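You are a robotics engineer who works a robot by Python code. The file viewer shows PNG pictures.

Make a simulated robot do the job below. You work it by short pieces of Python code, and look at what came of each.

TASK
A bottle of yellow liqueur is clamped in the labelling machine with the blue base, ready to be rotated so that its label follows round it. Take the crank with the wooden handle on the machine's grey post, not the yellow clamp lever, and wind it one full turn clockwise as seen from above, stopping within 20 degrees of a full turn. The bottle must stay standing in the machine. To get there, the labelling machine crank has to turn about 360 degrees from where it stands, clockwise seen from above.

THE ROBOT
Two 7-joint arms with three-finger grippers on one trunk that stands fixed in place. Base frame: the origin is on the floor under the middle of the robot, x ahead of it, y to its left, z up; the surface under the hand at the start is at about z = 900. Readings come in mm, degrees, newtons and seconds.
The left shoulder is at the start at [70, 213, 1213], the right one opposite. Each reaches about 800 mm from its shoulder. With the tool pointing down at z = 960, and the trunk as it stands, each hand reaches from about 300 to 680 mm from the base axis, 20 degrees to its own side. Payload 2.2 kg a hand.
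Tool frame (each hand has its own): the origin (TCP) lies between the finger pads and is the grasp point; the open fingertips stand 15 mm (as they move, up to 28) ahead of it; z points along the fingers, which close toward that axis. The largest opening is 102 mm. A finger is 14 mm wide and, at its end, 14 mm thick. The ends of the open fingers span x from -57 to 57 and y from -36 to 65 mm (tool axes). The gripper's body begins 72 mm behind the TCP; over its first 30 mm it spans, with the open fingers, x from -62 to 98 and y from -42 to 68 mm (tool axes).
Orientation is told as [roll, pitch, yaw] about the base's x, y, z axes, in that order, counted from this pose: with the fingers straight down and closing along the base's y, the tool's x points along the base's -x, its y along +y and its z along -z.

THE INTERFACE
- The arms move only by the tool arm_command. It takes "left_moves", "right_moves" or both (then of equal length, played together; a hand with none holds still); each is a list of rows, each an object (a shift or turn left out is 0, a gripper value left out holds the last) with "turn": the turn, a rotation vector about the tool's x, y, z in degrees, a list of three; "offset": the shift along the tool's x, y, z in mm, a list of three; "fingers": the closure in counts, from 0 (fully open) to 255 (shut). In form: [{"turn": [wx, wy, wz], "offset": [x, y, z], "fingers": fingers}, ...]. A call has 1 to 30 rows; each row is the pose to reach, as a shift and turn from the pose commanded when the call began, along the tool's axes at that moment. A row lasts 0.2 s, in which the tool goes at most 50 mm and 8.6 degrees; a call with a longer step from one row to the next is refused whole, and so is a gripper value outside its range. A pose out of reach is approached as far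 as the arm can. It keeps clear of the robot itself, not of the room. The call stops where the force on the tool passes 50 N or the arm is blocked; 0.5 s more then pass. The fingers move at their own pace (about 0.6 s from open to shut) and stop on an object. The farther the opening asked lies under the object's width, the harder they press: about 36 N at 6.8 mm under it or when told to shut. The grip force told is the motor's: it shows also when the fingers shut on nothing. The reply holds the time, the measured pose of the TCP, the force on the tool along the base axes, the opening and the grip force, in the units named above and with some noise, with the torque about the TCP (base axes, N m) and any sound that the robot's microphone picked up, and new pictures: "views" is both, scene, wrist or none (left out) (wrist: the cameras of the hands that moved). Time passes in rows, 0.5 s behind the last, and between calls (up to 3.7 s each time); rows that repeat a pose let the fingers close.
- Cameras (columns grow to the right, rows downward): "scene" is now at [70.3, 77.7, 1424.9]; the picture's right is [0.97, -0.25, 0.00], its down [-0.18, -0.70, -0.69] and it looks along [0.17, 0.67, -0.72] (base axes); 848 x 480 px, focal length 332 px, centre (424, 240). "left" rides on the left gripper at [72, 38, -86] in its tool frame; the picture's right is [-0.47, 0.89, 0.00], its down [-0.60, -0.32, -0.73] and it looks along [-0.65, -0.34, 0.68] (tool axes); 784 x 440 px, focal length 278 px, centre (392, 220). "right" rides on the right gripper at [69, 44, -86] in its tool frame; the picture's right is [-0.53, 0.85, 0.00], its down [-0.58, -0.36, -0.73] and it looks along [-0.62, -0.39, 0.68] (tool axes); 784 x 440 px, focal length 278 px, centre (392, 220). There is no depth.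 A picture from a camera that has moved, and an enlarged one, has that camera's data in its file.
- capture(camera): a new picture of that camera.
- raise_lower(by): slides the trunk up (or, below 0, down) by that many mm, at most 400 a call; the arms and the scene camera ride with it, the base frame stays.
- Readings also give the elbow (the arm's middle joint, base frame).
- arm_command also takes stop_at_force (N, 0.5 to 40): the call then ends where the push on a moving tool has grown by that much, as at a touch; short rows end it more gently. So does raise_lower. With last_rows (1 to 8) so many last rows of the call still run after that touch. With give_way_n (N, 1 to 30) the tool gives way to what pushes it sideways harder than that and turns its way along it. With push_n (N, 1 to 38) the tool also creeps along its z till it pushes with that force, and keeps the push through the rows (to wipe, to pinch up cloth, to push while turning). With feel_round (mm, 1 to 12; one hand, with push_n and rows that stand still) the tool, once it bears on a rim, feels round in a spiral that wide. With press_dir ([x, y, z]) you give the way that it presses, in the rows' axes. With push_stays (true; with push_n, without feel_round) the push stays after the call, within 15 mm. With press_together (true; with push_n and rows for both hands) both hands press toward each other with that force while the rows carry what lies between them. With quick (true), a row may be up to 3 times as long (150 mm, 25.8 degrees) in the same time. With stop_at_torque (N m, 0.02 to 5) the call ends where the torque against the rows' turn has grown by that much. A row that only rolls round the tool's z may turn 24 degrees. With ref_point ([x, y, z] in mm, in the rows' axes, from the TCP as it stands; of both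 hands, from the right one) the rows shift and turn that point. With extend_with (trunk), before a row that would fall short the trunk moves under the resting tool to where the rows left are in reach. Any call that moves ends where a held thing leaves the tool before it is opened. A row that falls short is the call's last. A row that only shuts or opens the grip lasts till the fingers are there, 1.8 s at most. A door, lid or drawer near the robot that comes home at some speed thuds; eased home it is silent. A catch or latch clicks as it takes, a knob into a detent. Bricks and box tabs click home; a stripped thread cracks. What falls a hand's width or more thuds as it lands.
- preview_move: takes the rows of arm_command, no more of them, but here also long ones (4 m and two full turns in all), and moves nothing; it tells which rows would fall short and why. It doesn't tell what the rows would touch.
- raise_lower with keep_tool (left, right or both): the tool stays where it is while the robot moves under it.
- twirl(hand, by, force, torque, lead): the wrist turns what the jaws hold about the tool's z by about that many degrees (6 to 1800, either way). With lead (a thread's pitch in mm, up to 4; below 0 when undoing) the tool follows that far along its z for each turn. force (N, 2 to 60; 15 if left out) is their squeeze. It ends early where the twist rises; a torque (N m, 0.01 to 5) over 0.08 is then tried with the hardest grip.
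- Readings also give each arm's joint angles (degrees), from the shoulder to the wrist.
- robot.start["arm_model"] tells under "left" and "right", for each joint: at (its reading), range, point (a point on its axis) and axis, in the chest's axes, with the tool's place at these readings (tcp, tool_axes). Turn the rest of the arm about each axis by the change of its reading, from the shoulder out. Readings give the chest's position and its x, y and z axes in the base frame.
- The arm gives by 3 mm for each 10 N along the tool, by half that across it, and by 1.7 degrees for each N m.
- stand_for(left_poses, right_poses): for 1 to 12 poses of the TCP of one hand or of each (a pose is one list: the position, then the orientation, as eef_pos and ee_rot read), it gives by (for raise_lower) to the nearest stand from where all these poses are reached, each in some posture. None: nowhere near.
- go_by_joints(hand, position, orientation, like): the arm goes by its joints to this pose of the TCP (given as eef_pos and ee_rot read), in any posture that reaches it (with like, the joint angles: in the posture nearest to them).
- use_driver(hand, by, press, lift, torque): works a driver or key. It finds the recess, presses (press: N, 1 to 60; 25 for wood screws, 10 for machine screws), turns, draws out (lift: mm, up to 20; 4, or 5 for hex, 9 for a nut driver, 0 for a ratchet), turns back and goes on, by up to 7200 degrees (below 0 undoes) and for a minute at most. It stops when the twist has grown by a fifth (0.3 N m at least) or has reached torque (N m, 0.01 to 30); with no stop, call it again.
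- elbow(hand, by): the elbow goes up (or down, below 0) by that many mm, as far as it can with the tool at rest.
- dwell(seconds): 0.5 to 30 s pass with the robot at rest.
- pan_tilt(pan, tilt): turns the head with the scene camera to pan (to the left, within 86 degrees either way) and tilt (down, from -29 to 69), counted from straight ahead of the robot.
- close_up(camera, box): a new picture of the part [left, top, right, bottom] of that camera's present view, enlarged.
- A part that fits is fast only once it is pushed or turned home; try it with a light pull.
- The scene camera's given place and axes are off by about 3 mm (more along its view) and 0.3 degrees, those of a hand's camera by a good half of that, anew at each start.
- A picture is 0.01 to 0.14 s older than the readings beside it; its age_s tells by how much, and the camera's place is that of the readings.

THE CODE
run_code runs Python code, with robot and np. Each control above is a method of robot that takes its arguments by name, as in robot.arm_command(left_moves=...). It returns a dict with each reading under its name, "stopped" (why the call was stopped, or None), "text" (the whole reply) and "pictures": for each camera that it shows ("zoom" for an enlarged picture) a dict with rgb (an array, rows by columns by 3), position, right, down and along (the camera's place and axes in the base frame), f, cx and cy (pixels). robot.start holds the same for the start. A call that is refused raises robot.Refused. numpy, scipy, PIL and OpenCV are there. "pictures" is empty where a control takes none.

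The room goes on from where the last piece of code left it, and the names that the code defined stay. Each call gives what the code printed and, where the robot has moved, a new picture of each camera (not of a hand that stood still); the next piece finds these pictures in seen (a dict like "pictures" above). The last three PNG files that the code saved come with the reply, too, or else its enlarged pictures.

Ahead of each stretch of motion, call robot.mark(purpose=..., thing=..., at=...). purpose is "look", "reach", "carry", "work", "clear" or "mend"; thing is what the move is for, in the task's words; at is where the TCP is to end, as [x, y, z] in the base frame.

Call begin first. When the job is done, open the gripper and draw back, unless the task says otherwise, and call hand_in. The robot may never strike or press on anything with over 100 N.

Request:
begin()

```text
The code runs in /workdir/runs/start0.
time: 0.0
left_eef_pos: [325.0, 468.3, 1259.7]
left_ee_rot: [0.0, -0.1, 0.1]
left_ft_force: [0.3, 1.4, 0.8]
left_moment: [-0.01, 0.02, 0.03]
left_width: 100.2
left_gripper_force: 0.1
left_joint angles: [12.9, 123.3, 4.6, 91.9, 124.4, -105.6, 4.4]
left_elbow: [61.5, 463.8, 1383.5]
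right_eef_pos: [405.8, 71.5, 1242.9]
right_ee_rot: [0.0, -0.1, -0.1]
right_ft_force: [-0.2, 0.5, 0.5]
right_moment: [0.0, 0.02, 0.0]
right_width: 99.7
right_gripper_force: 0.1
right_joint angles: [115.9, -1.6, -75.1, 71.4, -68.5, 110.4, -99.7]
right_elbow: [334.9, -174.4, 1349.3]
trunk travel left (down, up): [-750.0, 190.0]
chest position: [-0.5, -0.3, 1212.5]
chest axes: [[1.0, 0.0, 0.0], [0.0, 1.0, 0.0], [0.0, 0.0, 1.0]]
head pan, tilt: [75.4, 46.2]
at 0 s; pictures: scene, right, left
```

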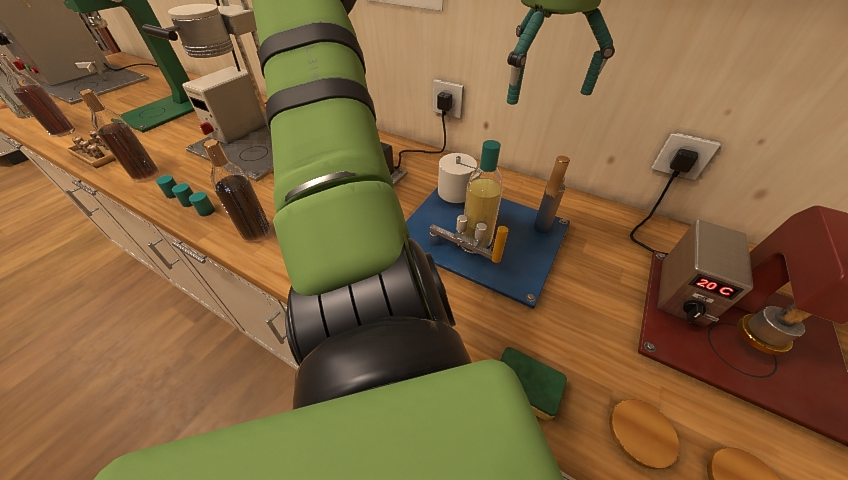

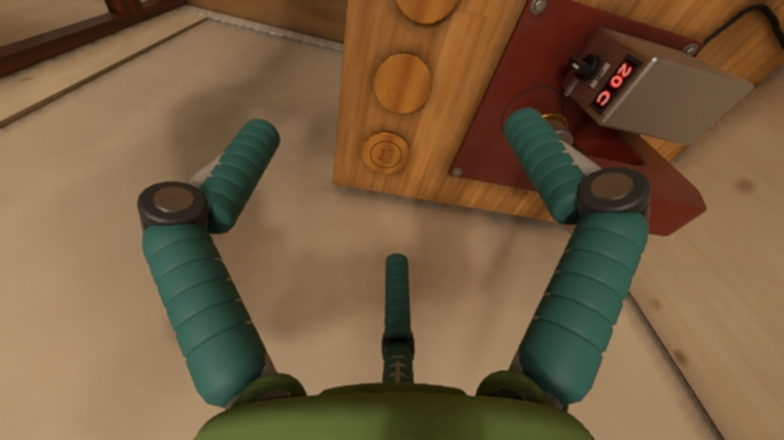

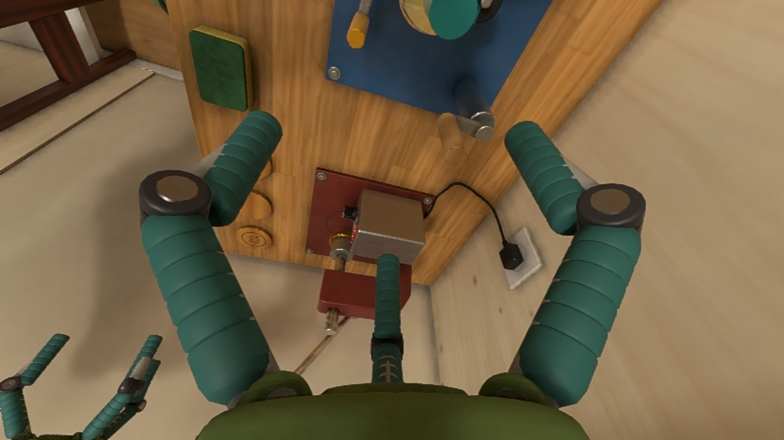

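```python
print(robot.start.keys())
for k,p in robot.start['pictures'].items():
    print(k,{a:b for a,b in p.items() if a!='rgb'})
print(robot.start['arm_model'])
z1=robot.close_up(camera='scene',box=[500,140,620,250])
z2=robot.close_up(camera='left',box=[410,60,530,180])
z3=robot.close_up(camera='scene',box=[390,110,610,320])
for z in (z1,z2,z3):
    print({a:(b if a!='rgb' else b.shape) for a,b in z['pictures']['zoom'].items()})
```

```text
dict_keys(['stopped', 'text', 'time', 'left_eef_pos', 'left_ee_rot', 'left_ft_force', 'left_moment', 'left_width', 'left_gripper_force', 'left_joint angles', 'left_elbow', 'right_eef_pos', 'right_ee_rot', 'right_ft_force', 'right_moment', 'right_width', 'right_gripper_force', 'right_joint angles', 'right_elbow', 'trunk travel left (down, up)', 'chest position', 'chest axes', 'head pan, tilt', 'pictures', 'arm_model'])
scene {'position': array([  70.3,   77.7, 1424.9]), 'right': array([ 0.9676, -0.2524,  0.    ]), 'down': array([-0.1822, -0.6987, -0.6919]), 'along': array([ 0.1746,  0.6695, -0.722 ]), 'f': 332.5, 'cx': 424.0, 'cy': 240.0, 'age_s': 0.037}
right {'position': array([ 337.9,  113.8, 1329.8]), 'right': array([5.337e-01, 8.457e-01, 6.000e-04]), 'down': array([ 0.5764, -0.3643,  0.7316]), 'along': array([ 0.6189, -0.3901, -0.6818]), 'f': 277.8, 'cx': 392.0, 'cy': 220.0, 'age_s': 0.025}
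left {'position': array([ 251.4,  504.2, 1346.1]), 'right': array([4.634e-01, 8.862e-01, 4.000e-04]), 'down': array([ 0.6029, -0.3156,  0.7328]), 'along': array([ 0.6494, -0.3393, -0.6805]), 'f': 277.8, 'cx': 392.0, 'cy': 220.0, 'age_s': 0.027}
{'left': {'at': [12.91, 123.33, 4.63, 91.93, 124.44, -105.61, 4.39], 'range': [[-66.0, 170.0], [-23.0, 147.0], [-147.0, 147.0], [2.0, 144.0], [-164.0, 164.0], [-115.0, 115.0], [-172.0, 172.0]], 'point': [[70.0, 146.2, 0.0], [70.0, 213.3, 0.0], [58.9, 288.9, 48.5], [60.5, 464.0, 169.8], [143.4, 481.5, 209.5], [325.1, 467.8, 260.7], [325.2, 467.8, 205.7]], 'axis': [[0.0, -1.0, 0.0], [0.9747, 0.0, 0.2235], [0.1228, -0.8355, -0.5355], [0.2648, 0.5476, -0.7937], [-0.9601, 0.0725, -0.2702], [-0.0752, -0.9972, -0.0005], [-0.0012, -0.0005, 1.0]], 'slides': [False, False, False, False, False, False, False], 'tcp': [325.4, 467.9, 47.2], 'tool_axes': [[-1.0, -0.0014, -0.0012], [-0.0014, 1.0, 0.0005], [0.0012, 0.0005, -1.0]]}, 'right': {'at': [115.86, -1.55, -75.08, 71.43, -68.52, 110.35, -99.69], 'range': [[-66.0, 170.0], [-23.0, 147.0], [-147.0, 147.0], [2.0, 144.0], [-164.0, 164.0], [-115.0, 115.0], [-172.0, 172.0]], 'point': [[70.0, -146.2, 0.0], [70.0, -213.3, 0.0], [151.4, -210.8, 39.4], [337.4, -177.4, 137.8], [377.2, -103.1, 178.7], [407.1, 71.8, 244.5], [407.0, 71.8, 189.5]], 'axis': [[0.0, -1.0, 0.0], [0.4361, 0.0, -0.8999], [0.8995, 0.0271, 0.436], [-0.4152, -0.2574, 0.8726], [0.1577, 0.9243, 0.3477], [-0.9858, 0.1681, 0.0002], [-0.0002, -0.0001, -1.0]], 'slides': [False, False, False, False, False, False, False], 'tcp': [407.0, 71.8, 31.0], 'tool_axes': [[-1.0, -0.0001, 0.0002], [-0.0001, 1.0, -0.0001], [-0.0002, -0.0001, -1.0]]}}
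{'position': array([  70.3,   77.7, 1424.9]), 'right': array([ 0.9676, -0.2524,  0.    ]), 'down': array([-0.1822, -0.6987, -0.6919]), 'along': array([ 0.1746,  0.6695, -0.722 ]), 'f': 1450.9, 'cx': -169.5, 'cy': 436.4, 'age_s': 0.037, 'rgb': (480, 848, 3)}
{'position': array([ 251.4,  504.2, 1346.1]), 'right': array([4.634e-01, 8.862e-01, 4.000e-04]), 'down': array([ 0.6029, -0.3156,  0.7328]), 'along': array([ 0.6494, -0.3393, -0.6805]), 'f': 1018.6, 'cx': 106.0, 'cy': 586.7, 'age_s': 0.027, 'rgb': (440, 784, 3)}
{'position': array([  70.3,   77.7, 1424.9]), 'right': array([ 0.9676, -0.2524,  0.    ]), 'down': array([-0.1822, -0.6987, -0.6919]), 'along': array([ 0.1746,  0.6695, -0.722 ]), 'f': 760.0, 'cx': 250.3, 'cy': 297.1, 'age_s': 0.037, 'rgb': (480, 848, 3)}
at 0 s; pictures: 002_zoom.png, 003_zoom.png, 004_zoom.png
```

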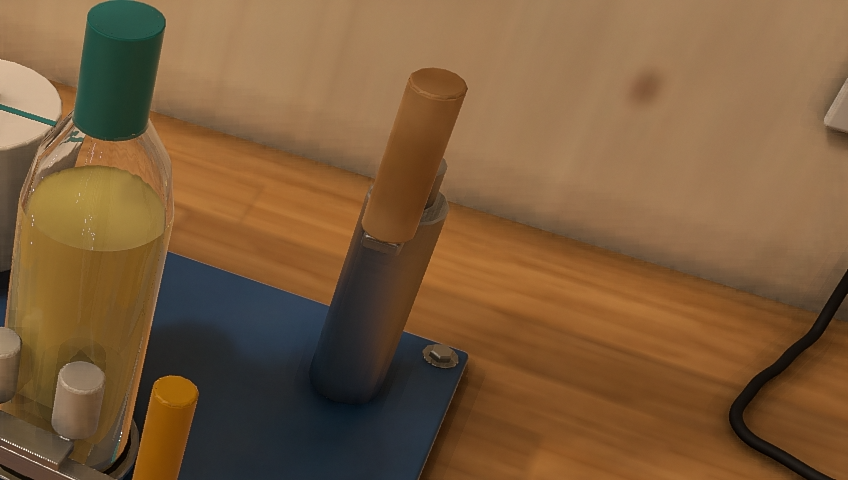

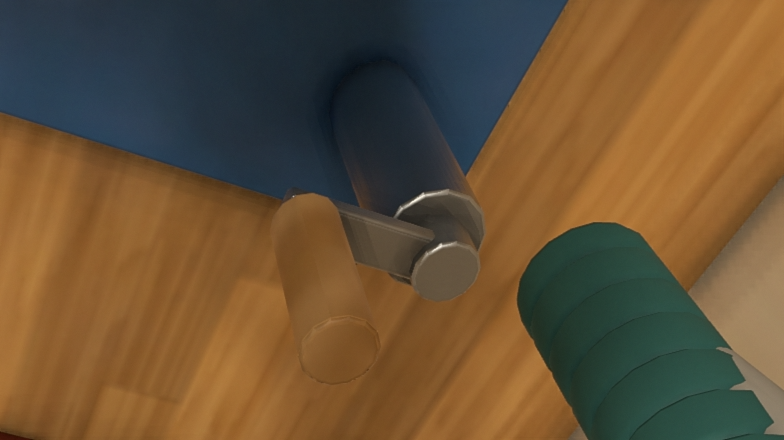

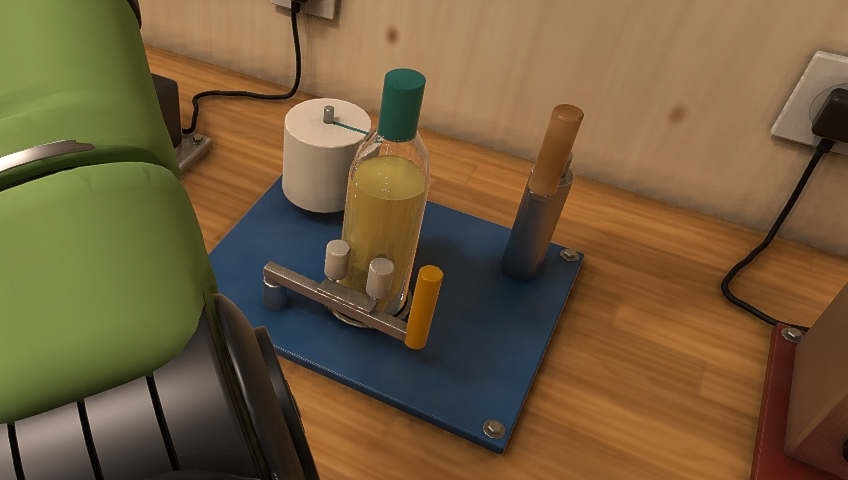

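```python
def ray(p,u,v):
    d=np.array(p['along'])+np.array(p['right'])*(u-p['cx'])/p['f']+np.array(p['down'])*(v-p['cy'])/p['f']
    return np.array(p['position'],float),d/np.linalg.norm(d)
def tri(*rs):
    A=np.zeros((3,3));b=np.zeros(3)
    for o,d in rs:
        M=np.eye(3)-np.outer(d,d);A+=M;b+=M@o
    x=np.linalg.solve(A,b)
    return x,[round(float(np.linalg.norm(np.cross(x-o,d))),1) for o,d in rs]
def atz(p,u,v,z):
    o,d=ray(p,u,v);return o+d*(z-o[2])/d[2]
def proj(p,X):
    r=np.array(X)-p['position'];w=r@p['along']
    return np.array([p['cx']+p['f']*(r@p['right'])/w,p['cy']+p['f']*(r@p['down'])/w])
np.set_printoptions(precision=1,suppress=True)
S=z1['pictures']['zoom'];L=z2['pictures']['zoom'];S3=z3['pictures']['zoom']
S0=robot.start['pictures']['scene'];L0=robot.start['pictures']['left']
print('handle top',tri(ray(S,438,84),ray(L,340,349)))
print('cap top',tri(ray(S,126,20),ray(L0,454,13)))
print('yellow top',tri(ray(S,175,391),ray(L0,355,40)))
print('bolt',tri(ray(S3,493,428),ray(L0,334,73)))
z4=robot.close_up(camera='scene',box=[520,150,600,230])
z5=robot.close_up(camera='left',box=[425,95,510,170])
z6=robot.close_up(camera='left',box=[300,0,560,150])
```

```text
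handle top (array([ 418.4,  487.3, 1115.4]), [0.3, 0.3])
cap top (array([ 300.8,  520.2, 1141.9]), [1.2, 1.2])
yellow top (array([ 304.2,  435.2, 1028.2]), [1.5, 1.5])
bolt (array([344.6, 360.8, 916.4]), [0.8, 0.8])
at 0 s; pictures: 005_zoom.png, 006_zoom.png, 007_zoom.png
```

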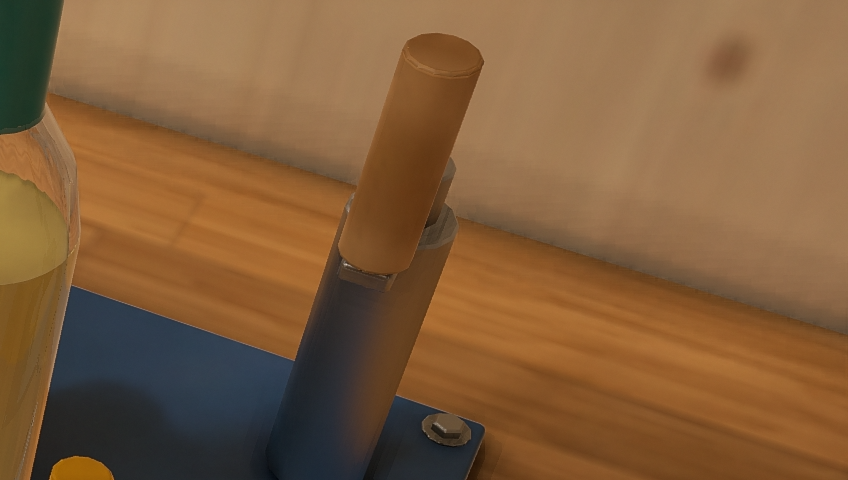

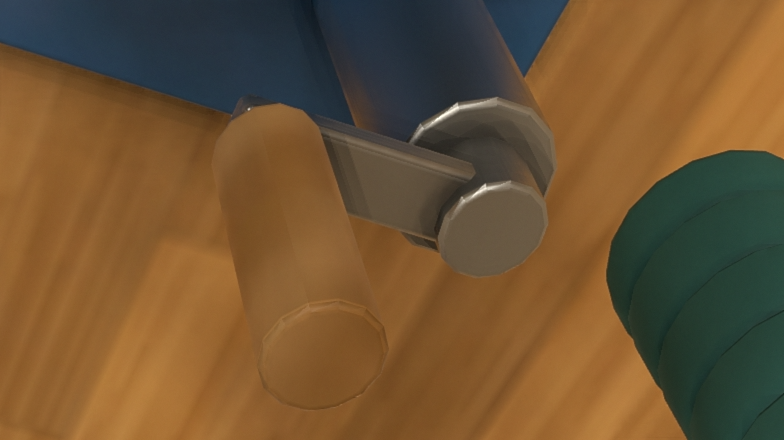

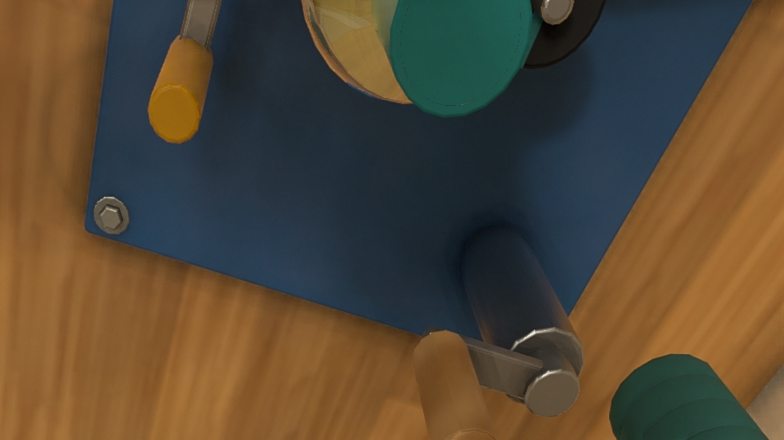

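```python
S4=z4['pictures']['zoom'];L5=z5['pictures']['zoom'];L6=z6['pictures']['zoom']
from PIL import Image,ImageDraw
from scipy.optimize import least_squares
ht,e=tri(ray(S4,442,55),ray(L5,323,354));print(ht,e)
def linedist(p,u,v,c):
    o,d=ray(p,u,v);n=np.array([-d[1],d[0]]);n/=np.linalg.norm(n)
    return (np.array(c)-o[:2])@n
# post silhouettes
sil=[(S4,344,210),(S4,300,345),(S4,270,445),(S4,457,232),(S4,410,360),(S4,367,478),
     (L,337,140),(L,355,198),(L,415,85),(L,465,177)]
def f(x): return [abs(linedist(p,u,v,x[:2]))-x[2] for p,u,v in sil]
r=least_squares(f,[445,525,16]);print(r.x,np.round(r.fun,1))
c=r.x[:2]
for z in (1030,1040,1050,1060,1070): print(z,atz(L5,493,229,z))
silh=[(S4,402,55),(S4,370,150),(S4,339,240),(S4,483,66),(S4,445,170),(S4,410,265),(L5,213,165),(L5,235,275),(L5,258,370),(L5,322,135),(L5,352,230),(L5,384,330)]
def f2(x): return [abs(linedist(p,u,v,x[:2]))-x[2] for p,u,v in silh]
r2=least_squares(f2,[418,487,11]);print(r2.x,np.round(r2.fun,1))
print('R',np.linalg.norm(r2.x[:2]-c),np.degrees(np.arctan2(*(r2.x[:2]-c)[::-1])))
# wall, base corners
for n,(u,v) in dict(a=(586,253),b=(502,451)).items(): print(n,atz(S3,u,v,912))
for u,v in [(445,200),(640,255),(848,320),(170,125)]: print('wall foot',atz(S,u,v,900))
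for u,v in [(470,192),(500,130),(560,40)]: pass
for u,v in [(430,283),(520,176),(660,3)]: print('wall foot L',atz(L0,u,v,900))
```

```text
[ 418.1  487.2 1115.8] [0.1, 0.1]
[454.  521.5  17.8] [ 0.5  0.3 -0.6 -0.6  0.   0.7 -0.5  0.4 -0.4  0.2]
1030 [ 466.6  523.1 1030. ]
1040 [ 459.8  522.5 1040. ]
1050 [ 453.   521.9 1050. ]
1060 [ 446.2  521.3 1060. ]
1070 [ 439.3  520.7 1070. ]
[418.5 487.   10.7] [-0.1  0.   0.3  0.1  0.1  0.  -0.3  0.2 -0.1  0.  -0.1 -0.1]
R 49.50661112929819 -135.7884762096688
a [531.1 527.9 912. ]
b [342.9 342.1 912. ]
wall foot [599.4 660.5 900. ]
wall foot [679.2 586.5 900. ]
wall foot [753.7 509.7 900. ]
wall foot [473.1 773.7 900. ]
wall foot L [988.3 252.9 900. ]
wall foot L [681.3 570.9 900. ]
wall foot L [474.2 775.7 900. ]
at 0 s; pictures: none, as the robot has not moved
```

```python
from scipy.spatial.transform import Rotation as Rot
R0=np.diag([-1.,1.,-1.])
def Rtool(rpy): return Rot.from_euler('xyz',rpy,degrees=True).as_matrix()@R0
cmdP=np.array(robot.start['left_eef_pos'],float);cmdR=Rtool(robot.start['left_ee_rot'])
def rows(ts,P=None,R=None):
    P=cmdP if P is None else P;R=cmdR if R is None else R
    out=[]
    for t in ts:
        p,Rr,fi=t
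        r={'offset':[float(a) for a in R.T@(np.array(p)-P)],'turn':[float(a) for a in Rot.from_matrix(R.T@Rr).as_rotvec(degrees=True)]}
        if fi is not None:r['fingers']=int(round(fi))
        out.append(r)
    return out
C=np.array([454.,521.5]);H=np.array([418.4,487.1]);Rad=np.linalg.norm(H-C);a0=np.arctan2(*(H-C)[::-1])
for yaw in (0,30,-30):
    Rr=Rtool([0,0,yaw])
    ts=[([*H,1150],Rr,None),([*H,1092],Rr,None)]+[([*(C+Rad*np.array([np.cos(a0-np.radians(a)),np.sin(a0-np.radians(a))])),1092],Rr,None) for a in range(15,361,15)]+[([*H,1180],Rr,None)]
    r=robot.preview_move(left_moves=rows(ts));print(yaw,r['text'])
```

```text
0 every row is in reach
30 every row is in reach
-30 every row is in reach
at 0 s; pictures: scene
```

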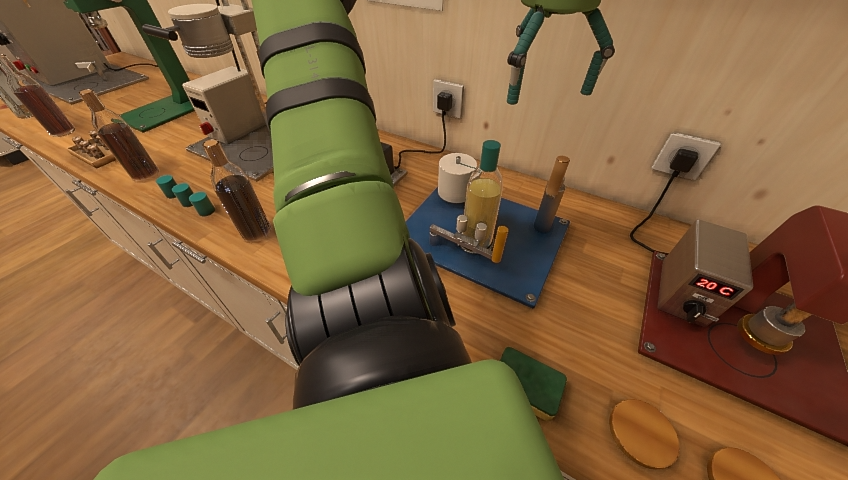

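```python
def show(r):
    for k in ('stopped','time','left_eef_pos','left_ee_rot','left_ft_force','left_moment','left_width','left_gripper_force','left_joint angles','left_elbow','chest position'): print(k,r.get(k))
def go(ts,**kw):
    global cmdP,cmdR
    r=robot.arm_command(left_moves=rows(ts),**kw)
    if r['stopped'] is None: cmdP=np.array(ts[-1][0],float);cmdR=ts[-1][1]
    else:
        cmdP=np.array(r['left_eef_pos'],float);cmdR=Rtool(r['left_ee_rot']);print(r['text'])
    return r
Rd=Rtool([0,0,0])
robot.mark(purpose='reach',thing='wooden handle of the crank',at=[418.4,487.1,1092])
P0=cmdP.copy();P2=np.array([*H,1152.]);P1=np.array([H[0]-8,H[1]-2,1225.])
ts=[]
n=7
for i in range(1,n+1):
    s=i/n;s=0.5*s+0.5*(3*s*s-2*s**3)
    ts.append(((1-s)**2*P0+2*s*(1-s)*P1+s*s*P2,Rd,110*min(1,i/5)))
r=go(ts,views='both');show(r)
La=r['pictures']['left'];print(proj(La,[*H,1115.5]),proj(La,[*C,1049]))
```

```text
stopped None
time 1.9
left_eef_pos [419.1, 486.5, 1152.2]
left_ee_rot [0.2, 0.1, 0.0]
left_ft_force [-0.2, -0.2, 0.8]
left_moment [-0.02, -0.01, 0.0]
left_width 55.9
left_gripper_force 0.1
left_joint angles [-14.8, 123.8, 8.5, 84.3, 123.3, -85.6, 0.0]
left_elbow [142.9, 460.0, 1369.3]
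chest position [-0.4, -0.2, 1213.0]
[393.9 152.4] [458.9 118.9]
at 2 s; pictures: scene, left
```

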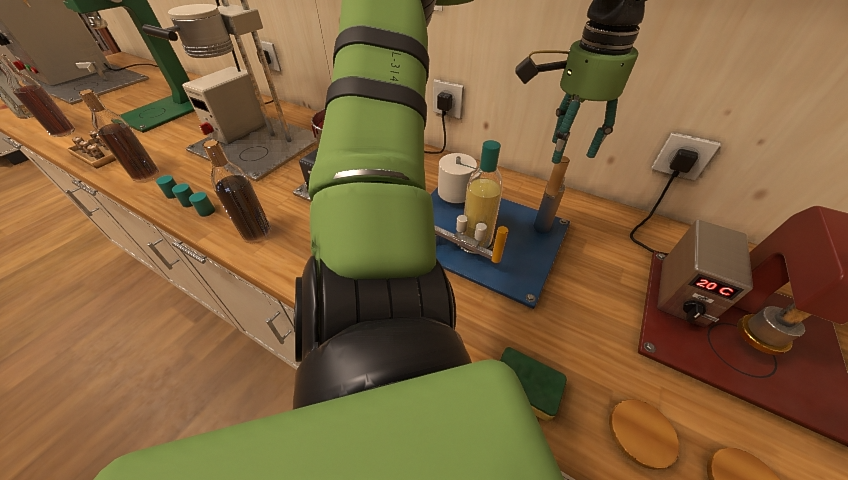

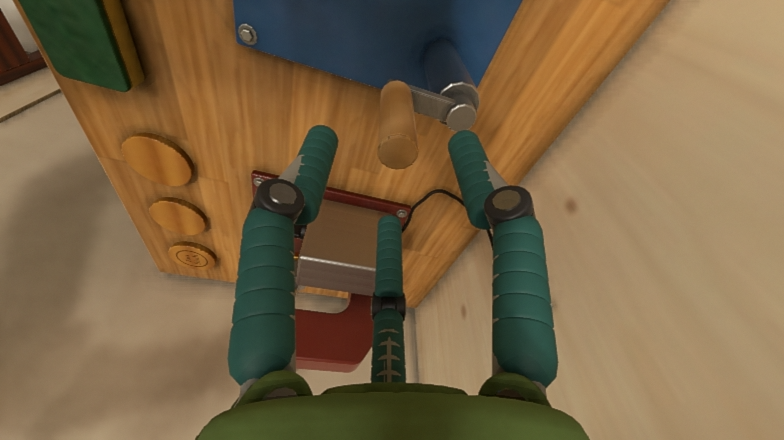

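```python
z7=robot.close_up(camera='left',box=[360,65,500,180]);L7=z7['pictures']['zoom']
print({a:b for a,b in L7.items() if a!='rgb'})
print(proj(L7,[*H,1115.5]),proj(L7,[*C,1049]))
z8=robot.close_up(camera='scene',box=[480,20,660,200]);S8=z8['pictures']['zoom']
z9=robot.close_up(camera='scene',box=[420,135,540,275]);S9=z9['pictures']['zoom']
print(La['position'],La['right'],La['down'],La['along'])
```

```text
{'position': array([ 347.1,  523.3, 1238.1]), 'right': array([0.5, 0.9, 0. ]), 'down': array([ 0.6, -0.3,  0.7]), 'along': array([ 0.6, -0.3, -0.7]), 'f': 1062.9, 'cx': 246.6, 'cy': 593.0, 'age_s': 0.02}
[254.  334.4] [502.6 206.3]
[ 347.1  523.3 1238.1] [0.5 0.9 0. ] [ 0.6 -0.3  0.7] [ 0.6 -0.3 -0.7]
at 2 s; pictures: 014_zoom.png, 015_zoom.png, 016_zoom.png
```

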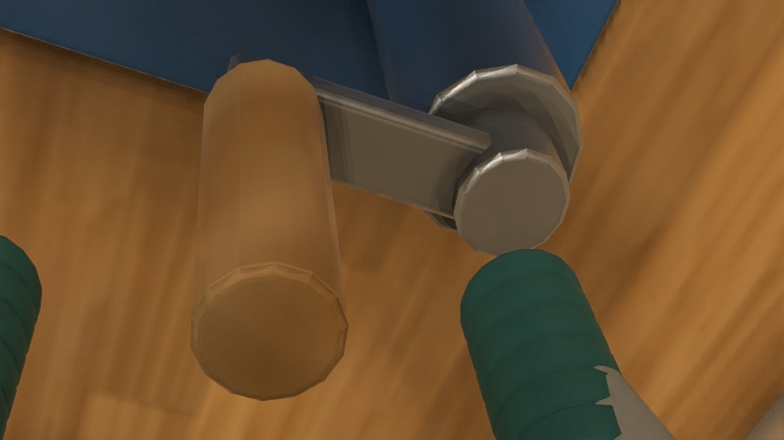

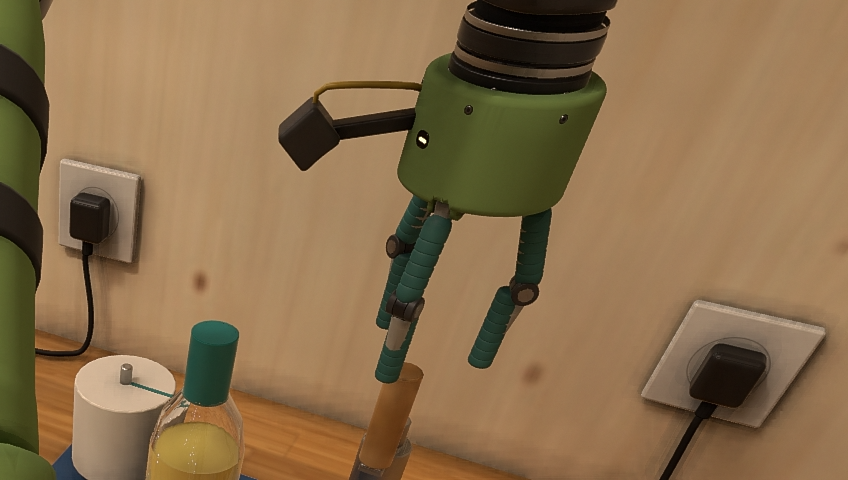

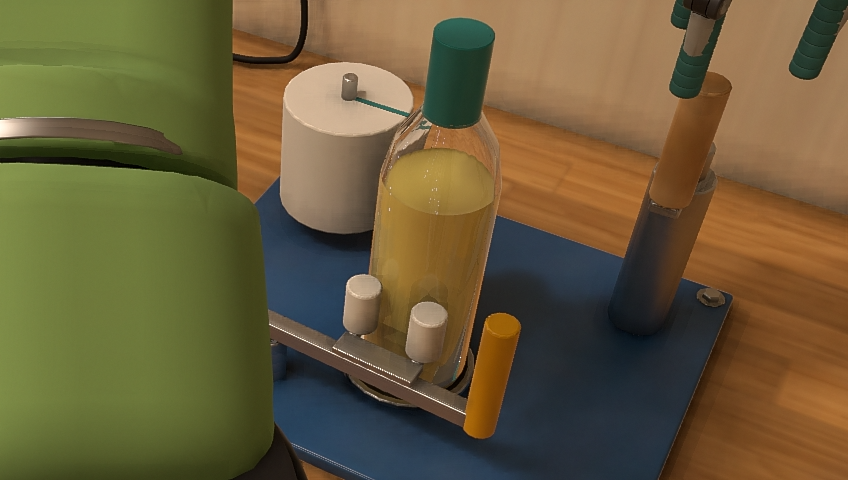

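```python
za=robot.close_up(camera='left',box=[290,115,495,245]);LA=za['pictures']['zoom']
Pm=np.array(r['left_eef_pos']);Rm=Rtool(r['left_ee_rot'])
im=Image.fromarray(LA['rgb']);d=ImageDraw.Draw(im)
for ang in (90,210,330):
    for h in (10,15,20):
        X=Pm+Rm@np.array([35*np.cos(np.radians(ang)),35*np.sin(np.radians(ang)),h])
        u,v=proj(LA,X);d.ellipse([u-2,v-2,u+2,v+2],fill='red');print(ang,h,u,v)
im.save('f.png')
print('handle',tri(ray(S4,442,55),ray(L5,323,354),ray(L7,270,331)))
print('handle LL',tri(ray(L5,323,354),ray(L7,270,331)),atz(L7,270,331,1115.5))
print('hub LL',tri(ray(L5,493,229),ray(L7,512,202)),atz(L7,512,202,1049))
print(Rm.T@(La['position']-Pm))
P00=np.array(robot.start['left_eef_pos']);print(Rtool(robot.start['left_ee_rot']).T@(L0['position']-P00))
```

```text
90 10 655.885569651866 141.6571203193024
90 15 648.1454753993366 118.3285342137228
90 20 640.8474983763682 96.33248612668257
210 10 386.5453337799048 413.7334634854763
210 15 386.68023524106 390.05386289229256
210 20 386.80927135316614 367.4038221098841
330 10 146.50837176398014 123.47342065742649
330 15 153.8528245455709 100.3362801738312
330 20 160.77162666241222 78.54006181474301
handle (array([ 419.1,  488.2, 1114.8]), [0.3, 1.0, 0.9])
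handle LL (array([ 424.1,  486.7, 1107. ]), [0.2, 0.2]) [ 418.9  489.2 1115.5]
hub LL (array([ 459.1,  522.9, 1040.6]), [0.5, 0.5]) [ 454.   523.3 1049. ]
[ 72.1  37.1 -85.6]
[ 73.4  36.  -86.5]
at 2 s; pictures: f.png
```

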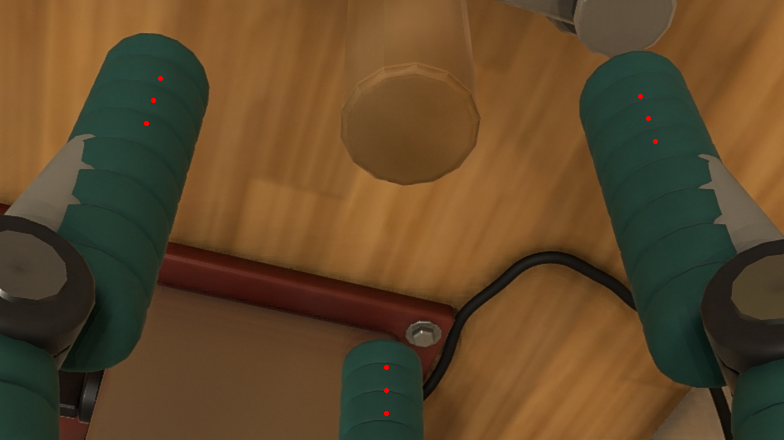

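```python
H=np.array([419.0,488.8]);C=np.array([454.4,523.1]);Z=1090.
robot.mark(purpose='reach',thing='wooden handle of the crank',at=[*map(float,H),Z])
ts=[([*H,1138],Rd,115),([*H,1118],Rd,125),([*H,1100],Rd,135),([*H,Z],Rd,150),([*H,Z],Rd,204),([*H,Z],Rd,204)]
r=go(ts,views='both');show(r)
```

```text
stopped None
time 3.8
left_eef_pos [420.2, 489.8, 1087.5]
left_ee_rot [0.3, 0.1, 0.1]
left_ft_force [1.7, 1.8, 0.5]
left_moment [0.07, -0.06, 0.0]
left_width 19.0
left_gripper_force 4.1
left_joint angles [-17.9, 119.4, 6.2, 89.2, 118.4, -78.0, 2.5]
left_elbow [142.2, 476.6, 1348.6]
chest position [-0.0, 0.2, 1212.9]
at 4 s; pictures: scene, left
```

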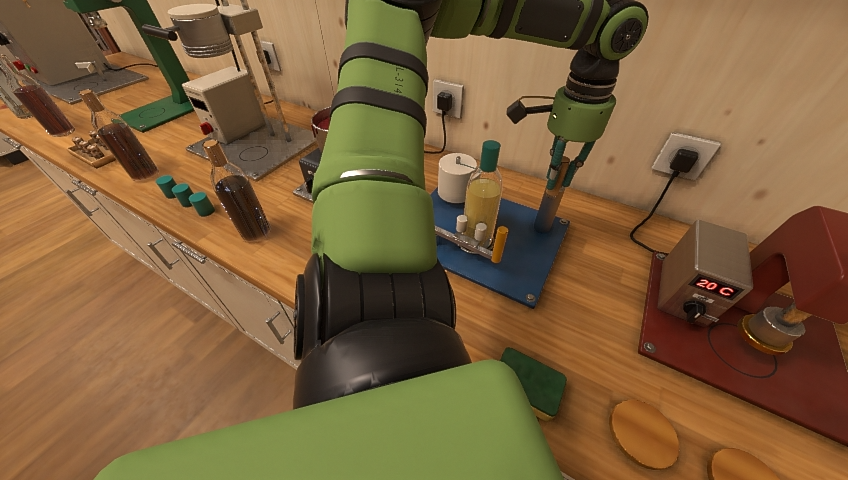

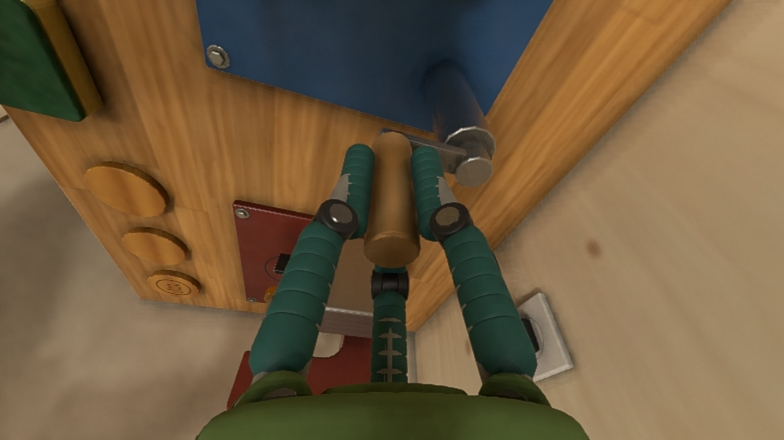

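```python
zb=robot.close_up(camera='scene',box=[510,120,610,240]);SB=zb['pictures']['zoom']
Image.fromarray(SB['rgb']).save('grip.png')
Lg=r['pictures']['left']
H0=np.array([419.8,489.5]);C=np.array([454.8,523.6]);Rad=np.linalg.norm(H0-C);a0=np.arctan2(*(H0-C)[::-1]);print(Rad,np.degrees(a0))
def pt(a,C=None,Rad_=None):
    C=globals()['C'] if C is None else C;Rr=Rad if Rad_ is None else Rad_
    t=a0-np.radians(a);return [*(C+Rr*np.array([np.cos(t),np.sin(t)])),Z]
robot.mark(purpose='work',thing='labelling machine crank',at=[float(v) for v in pt(360)])
ts=[(pt(a),Rd,213) for a in (1,5,13,23,33,43,53,63,73,83,90)]
r=go(ts,views='both');show(r);print(np.array(pt(90)));print(r['text'])
```

```text
48.86522280722765 -135.74621253194334
stopped None
time 6.4
left_eef_pos [415.6, 556.7, 1090.3]
left_ee_rot [-0.4, 0.8, -0.2]
left_ft_force [-9.2, -2.5, 0.2]
left_moment [-0.1, 0.28, -0.2]
left_width 18.8
left_gripper_force 21.9
left_joint angles [-24.3, 117.9, 7.6, 72.9, 120.4, -81.8, -12.0]
left_elbow [153.9, 481.1, 1333.3]
chest position [-1.5, -1.9, 1214.2]
[ 420.7  558.6 1090. ]
time: 6.4
left_eef_pos: [415.6, 556.7, 1090.3]
left_ee_rot: [-0.4, 0.8, -0.2]
left_ft_force: [-9.2, -2.5, 0.2]
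left_moment: [-0.1, 0.28, -0.2]
left_width: 18.8
left_gripper_force: 21.9
left_joint angles: [-24.3, 117.9, 7.6, 72.9, 120.4, -81.8, -12.0]
left_elbow: [153.9, 481.1, 1333.3]
right_eef_pos: [404.6, 70.7, 1243.5]
right_ee_rot: [0.0, -0.2, -0.1]
right_ft_force: [0.6, -0.5, -0.3]
right_moment: [0.01, -0.02, 0.0]
right_width: 99.7
right_gripper_force: 0.0
right_joint angles: [115.8, -1.5, -75.1, 71.6, -68.6, 110.3, -99.6]
right_elbow: [338.3, -176.6, 1349.3]
left joints allow a turn about the tool's z of: [160.0, -200.0]
trunk travel left (down, up): [-750.0, 190.0]
chest position: [-1.5, -1.9, 1214.2]
chest axes: [[1.0, 0.0, 0.002], [0.0, 1.0, 0.0006], [-0.002, -0.0006, 1.0]]
head pan, tilt: [75.4, 46.2]
at 6 s; pictures: scene, left, grip.png
```

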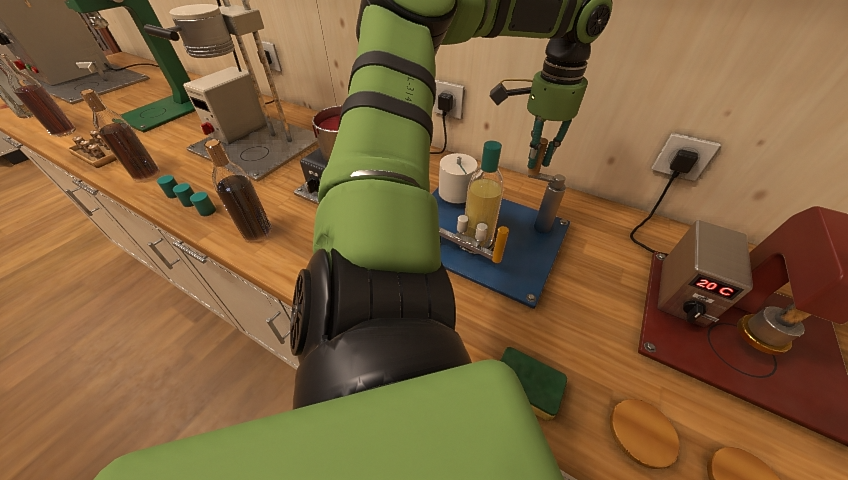

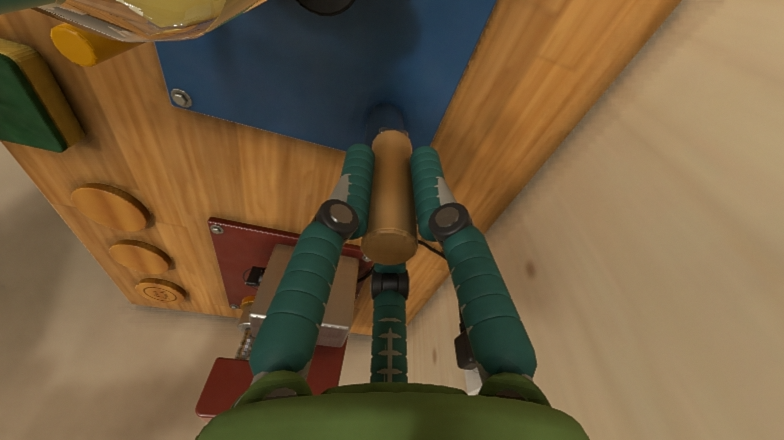

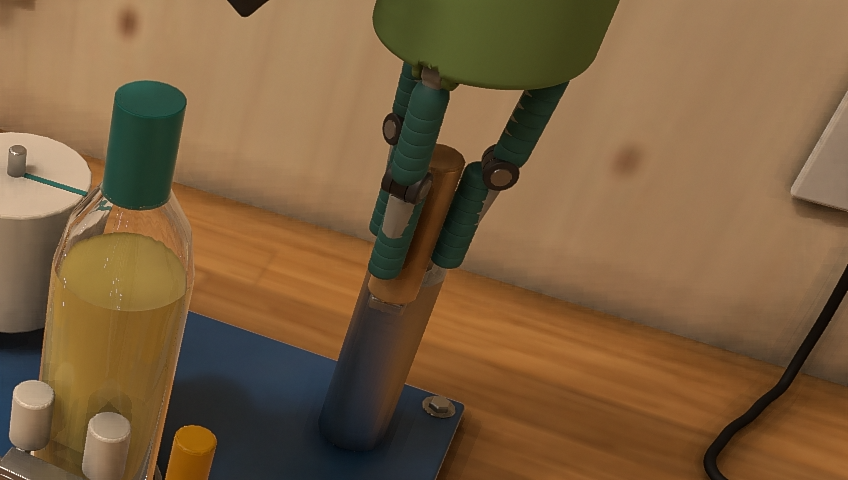

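```python
C=np.array([454.6,524.7]);Rad=49.8;a0=np.arctan2(*(np.array([419.8,489.5])-C)[::-1]);print(np.degrees(a0))
angs=[95]+list(np.linspace(104,355,25))+[361,364]
ts=[(pt(a),Rd,213) for a in angs]
r=go(ts,views='both');show(r);print(np.array(pt(364)));print(r['text'])
Le=r['pictures']['left']
zc=robot.close_up(camera='scene',box=[420,135,540,275])
```

```text
-134.67259910915558
stopped None
time 12.4
left_eef_pos [420.7, 488.8, 1090.7]
left_ee_rot [-0.5, -0.6, -0.6]
left_ft_force [4.8, -3.3, 0.3]
left_moment [-0.09, -0.17, -0.17]
left_width 18.8
left_gripper_force 21.1
left_joint angles [-17.0, 120.2, 4.6, 88.8, 120.3, -77.0, 0.8]
left_elbow [142.2, 475.3, 1350.7]
chest position [0.4, -1.8, 1211.7]
[ 417.2  491.8 1090. ]
time: 12.4
left_eef_pos: [420.7, 488.8, 1090.7]
left_ee_rot: [-0.5, -0.6, -0.6]
left_ft_force: [4.8, -3.3, 0.3]
left_moment: [-0.09, -0.17, -0.17]
left_width: 18.8
left_gripper_force: 21.1
left_joint angles: [-17.0, 120.2, 4.6, 88.8, 120.3, -77.0, 0.8]
left_elbow: [142.2, 475.3, 1350.7]
right_eef_pos: [407.4, 71.3, 1244.0]
right_ee_rot: [0.0, 0.0, -0.1]
right_ft_force: [0.1, 0.2, 0.3]
right_moment: [0.01, -0.02, -0.02]
right_width: 99.7
right_gripper_force: 0.1
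right_joint angles: [116.0, -1.6, -75.0, 71.1, -68.4, 110.5, -99.8]
right_elbow: [337.6, -176.5, 1346.5]
left joints allow a turn about the tool's z of: [180.0, -190.0]
trunk travel left (down, up): [-750.0, 190.0]
chest position: [0.4, -1.8, 1211.7]
chest axes: [[1.0, 0.0, -0.0011], [0.0, 1.0, 0.0005], [0.0011, -0.0005, 1.0]]
head pan, tilt: [75.4, 46.2]
at 12 s; pictures: scene, right, left, 024_zoom.png
```

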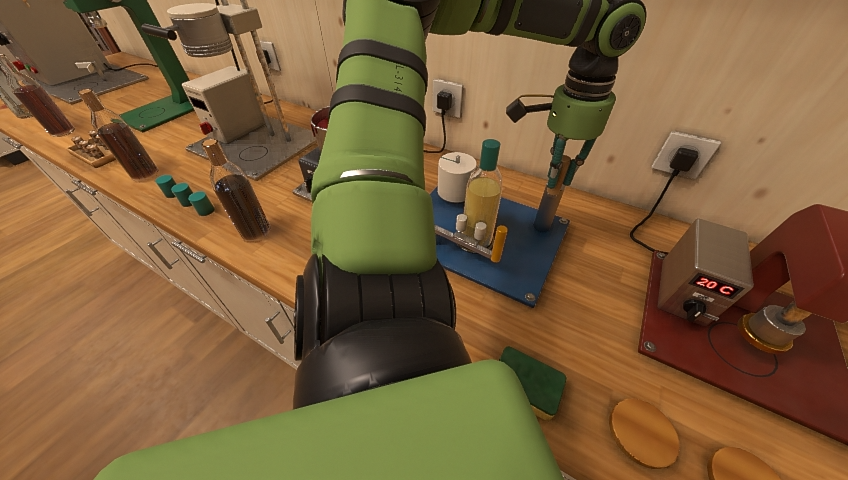

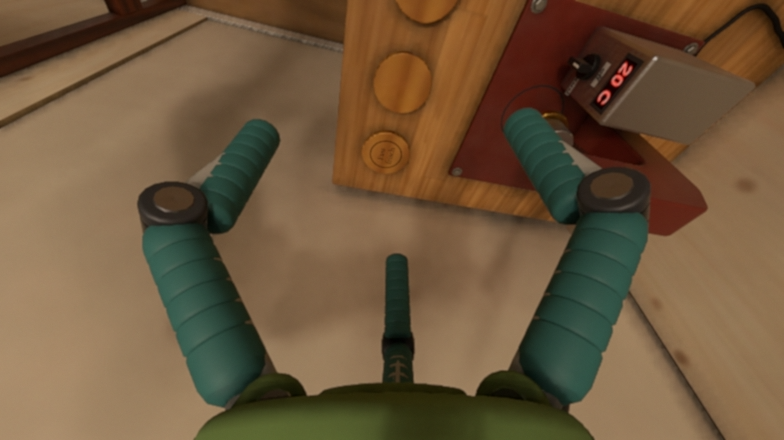

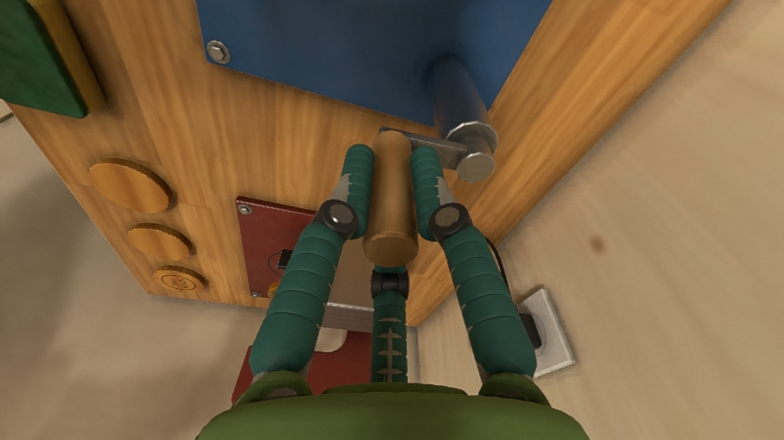

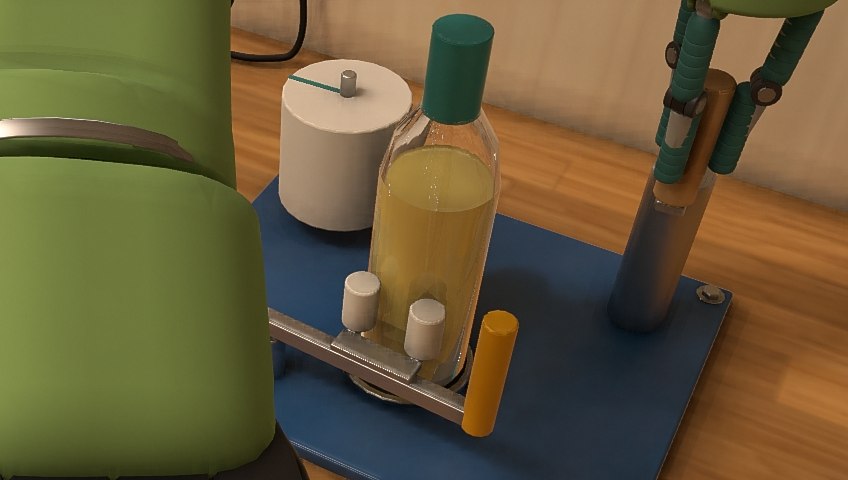

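```python
E=np.array([418.8,490.2])
robot.mark(purpose='clear',thing='wooden handle of the crank',at=[400.,478.,1215.])
ts=[([*E,Z],Rd,140),([*E,Z+8],Rd,115),([*E,Z+35],Rd,90),([*E,Z+68],Rd,50),([411,485,1192],Rd,10),([400,478,1215],Rd,0)]
r=go(ts,views='both');show(r);print(r['text'])
zs=robot.close_up(camera='scene',box=[520,150,600,230])
Lf=r['pictures']['left'];u,v=proj(Lf,[435,505,1075]);print(u,v)
zl=robot.close_up(camera='left',box=[int(u-60),int(v-45),int(u+60),int(v+45)])
zw=robot.close_up(camera='scene',box=[390,110,610,320])
```

```text
stopped None
time 14.2
left_eef_pos [399.4, 477.0, 1214.3]
left_ee_rot [0.0, -0.2, 0.0]
left_ft_force [0.2, 0.0, -0.9]
left_moment [-0.08, 0.02, 0.0]
left_width 100.2
left_gripper_force 0.0
left_joint angles [-7.3, 127.7, 7.9, 82.7, 127.2, -93.2, -1.1]
left_elbow [122.6, 447.5, 1395.3]
chest position [-0.0, 0.6, 1211.4]
time: 14.2
left_eef_pos: [399.4, 477.0, 1214.3]
left_ee_rot: [0.0, -0.2, 0.0]
left_ft_force: [0.2, 0.0, -0.9]
left_moment: [-0.08, 0.02, 0.0]
left_width: 100.2
left_gripper_force: 0.0
left_joint angles: [-7.3, 127.7, 7.9, 82.7, 127.2, -93.2, -1.1]
left_elbow: [122.6, 447.5, 1395.3]
right_eef_pos: [407.0, 72.2, 1243.3]
right_ee_rot: [0.0, -0.1, -0.1]
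right_ft_force: [0.6, -0.1, 0.5]
right_moment: [-0.01, 0.01, 0.02]
right_width: 99.7
right_gripper_force: 0.0
right_joint angles: [115.9, -1.6, -75.0, 71.3, -68.5, 110.4, -99.7]
right_elbow: [337.4, -175.6, 1352.3]
left joints allow a turn about the tool's z of: [180.0, -180.0]
trunk travel left (down, up): [-750.0, 190.0]
chest position: [-0.0, 0.6, 1211.4]
chest axes: [[1.0, 0.0, -0.0002], [0.0, 1.0, -0.0001], [0.0002, 0.0001, 1.0]]
head pan, tilt: [75.4, 46.2]
442.92405751596107 102.02906290602452
at 14 s; pictures: scene, left, 027_zoom.png, 028_zoom.png, 029_zoom.png
```

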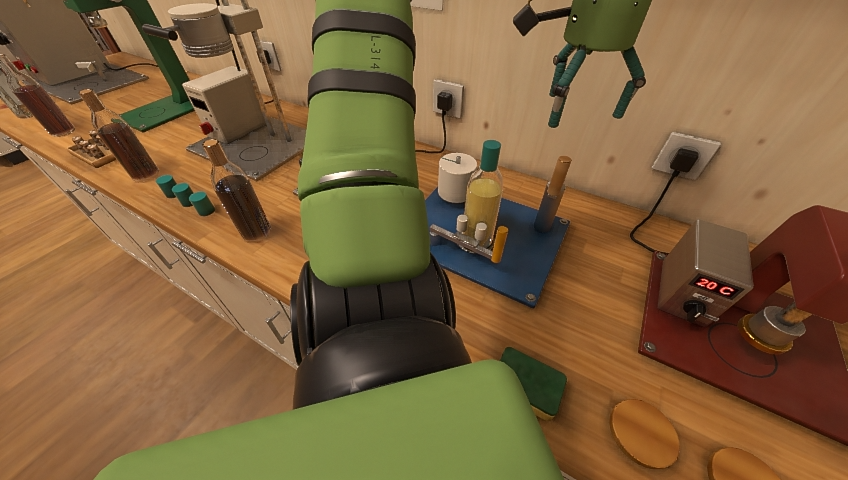

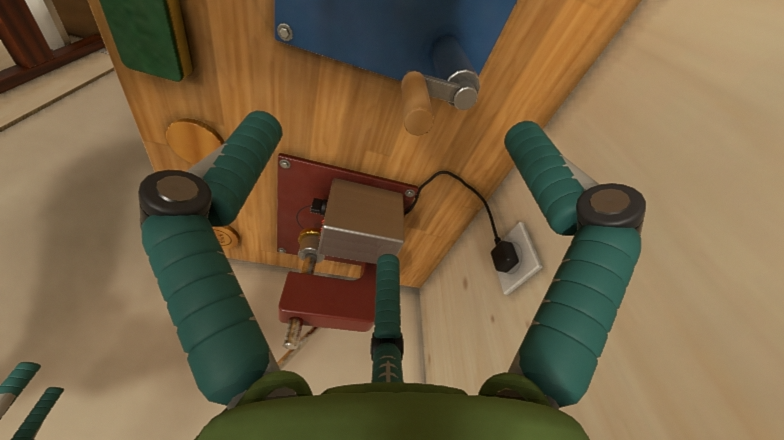

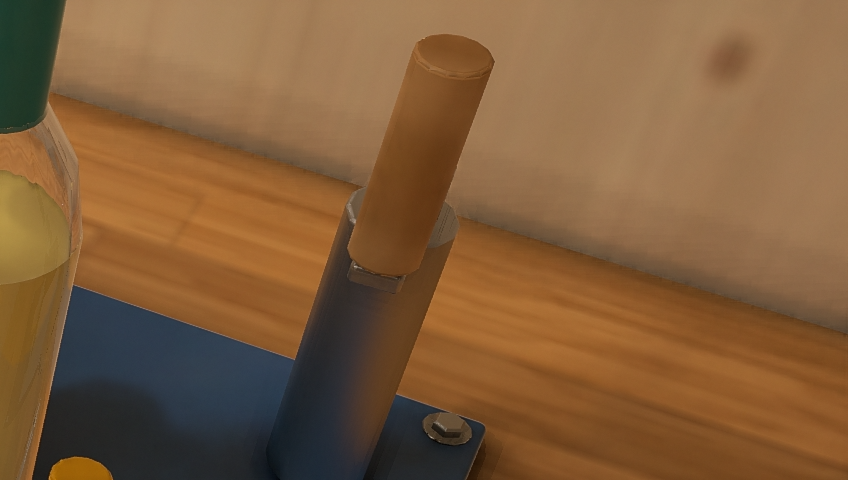

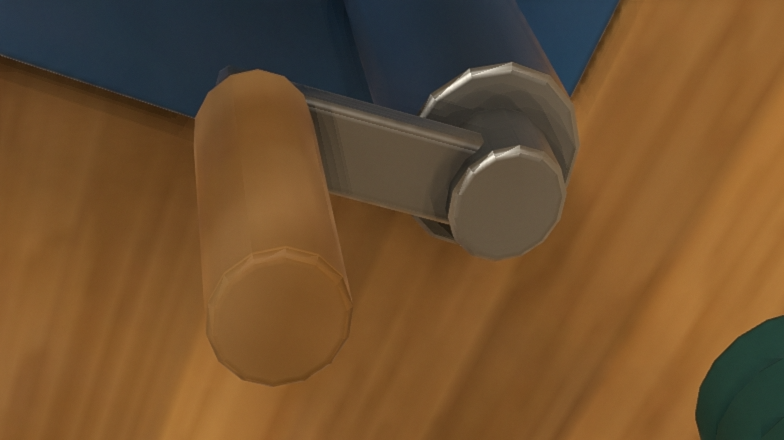

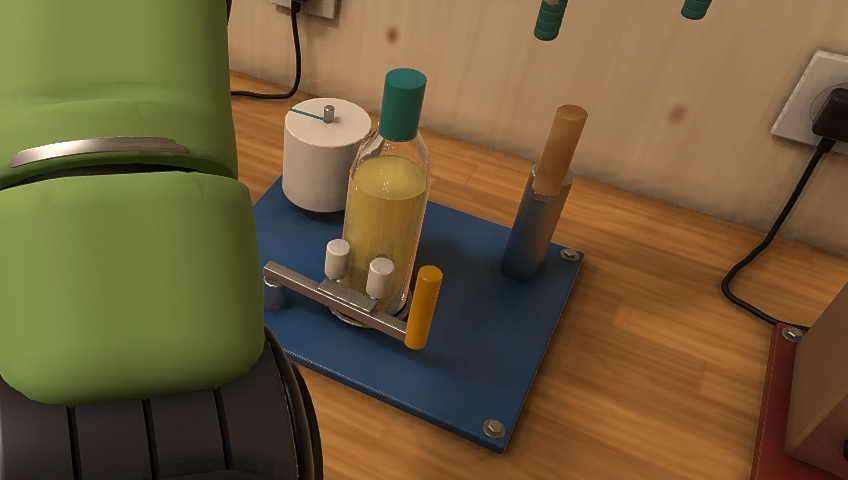

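Request:
hand_in()

```text
Handed in.
```

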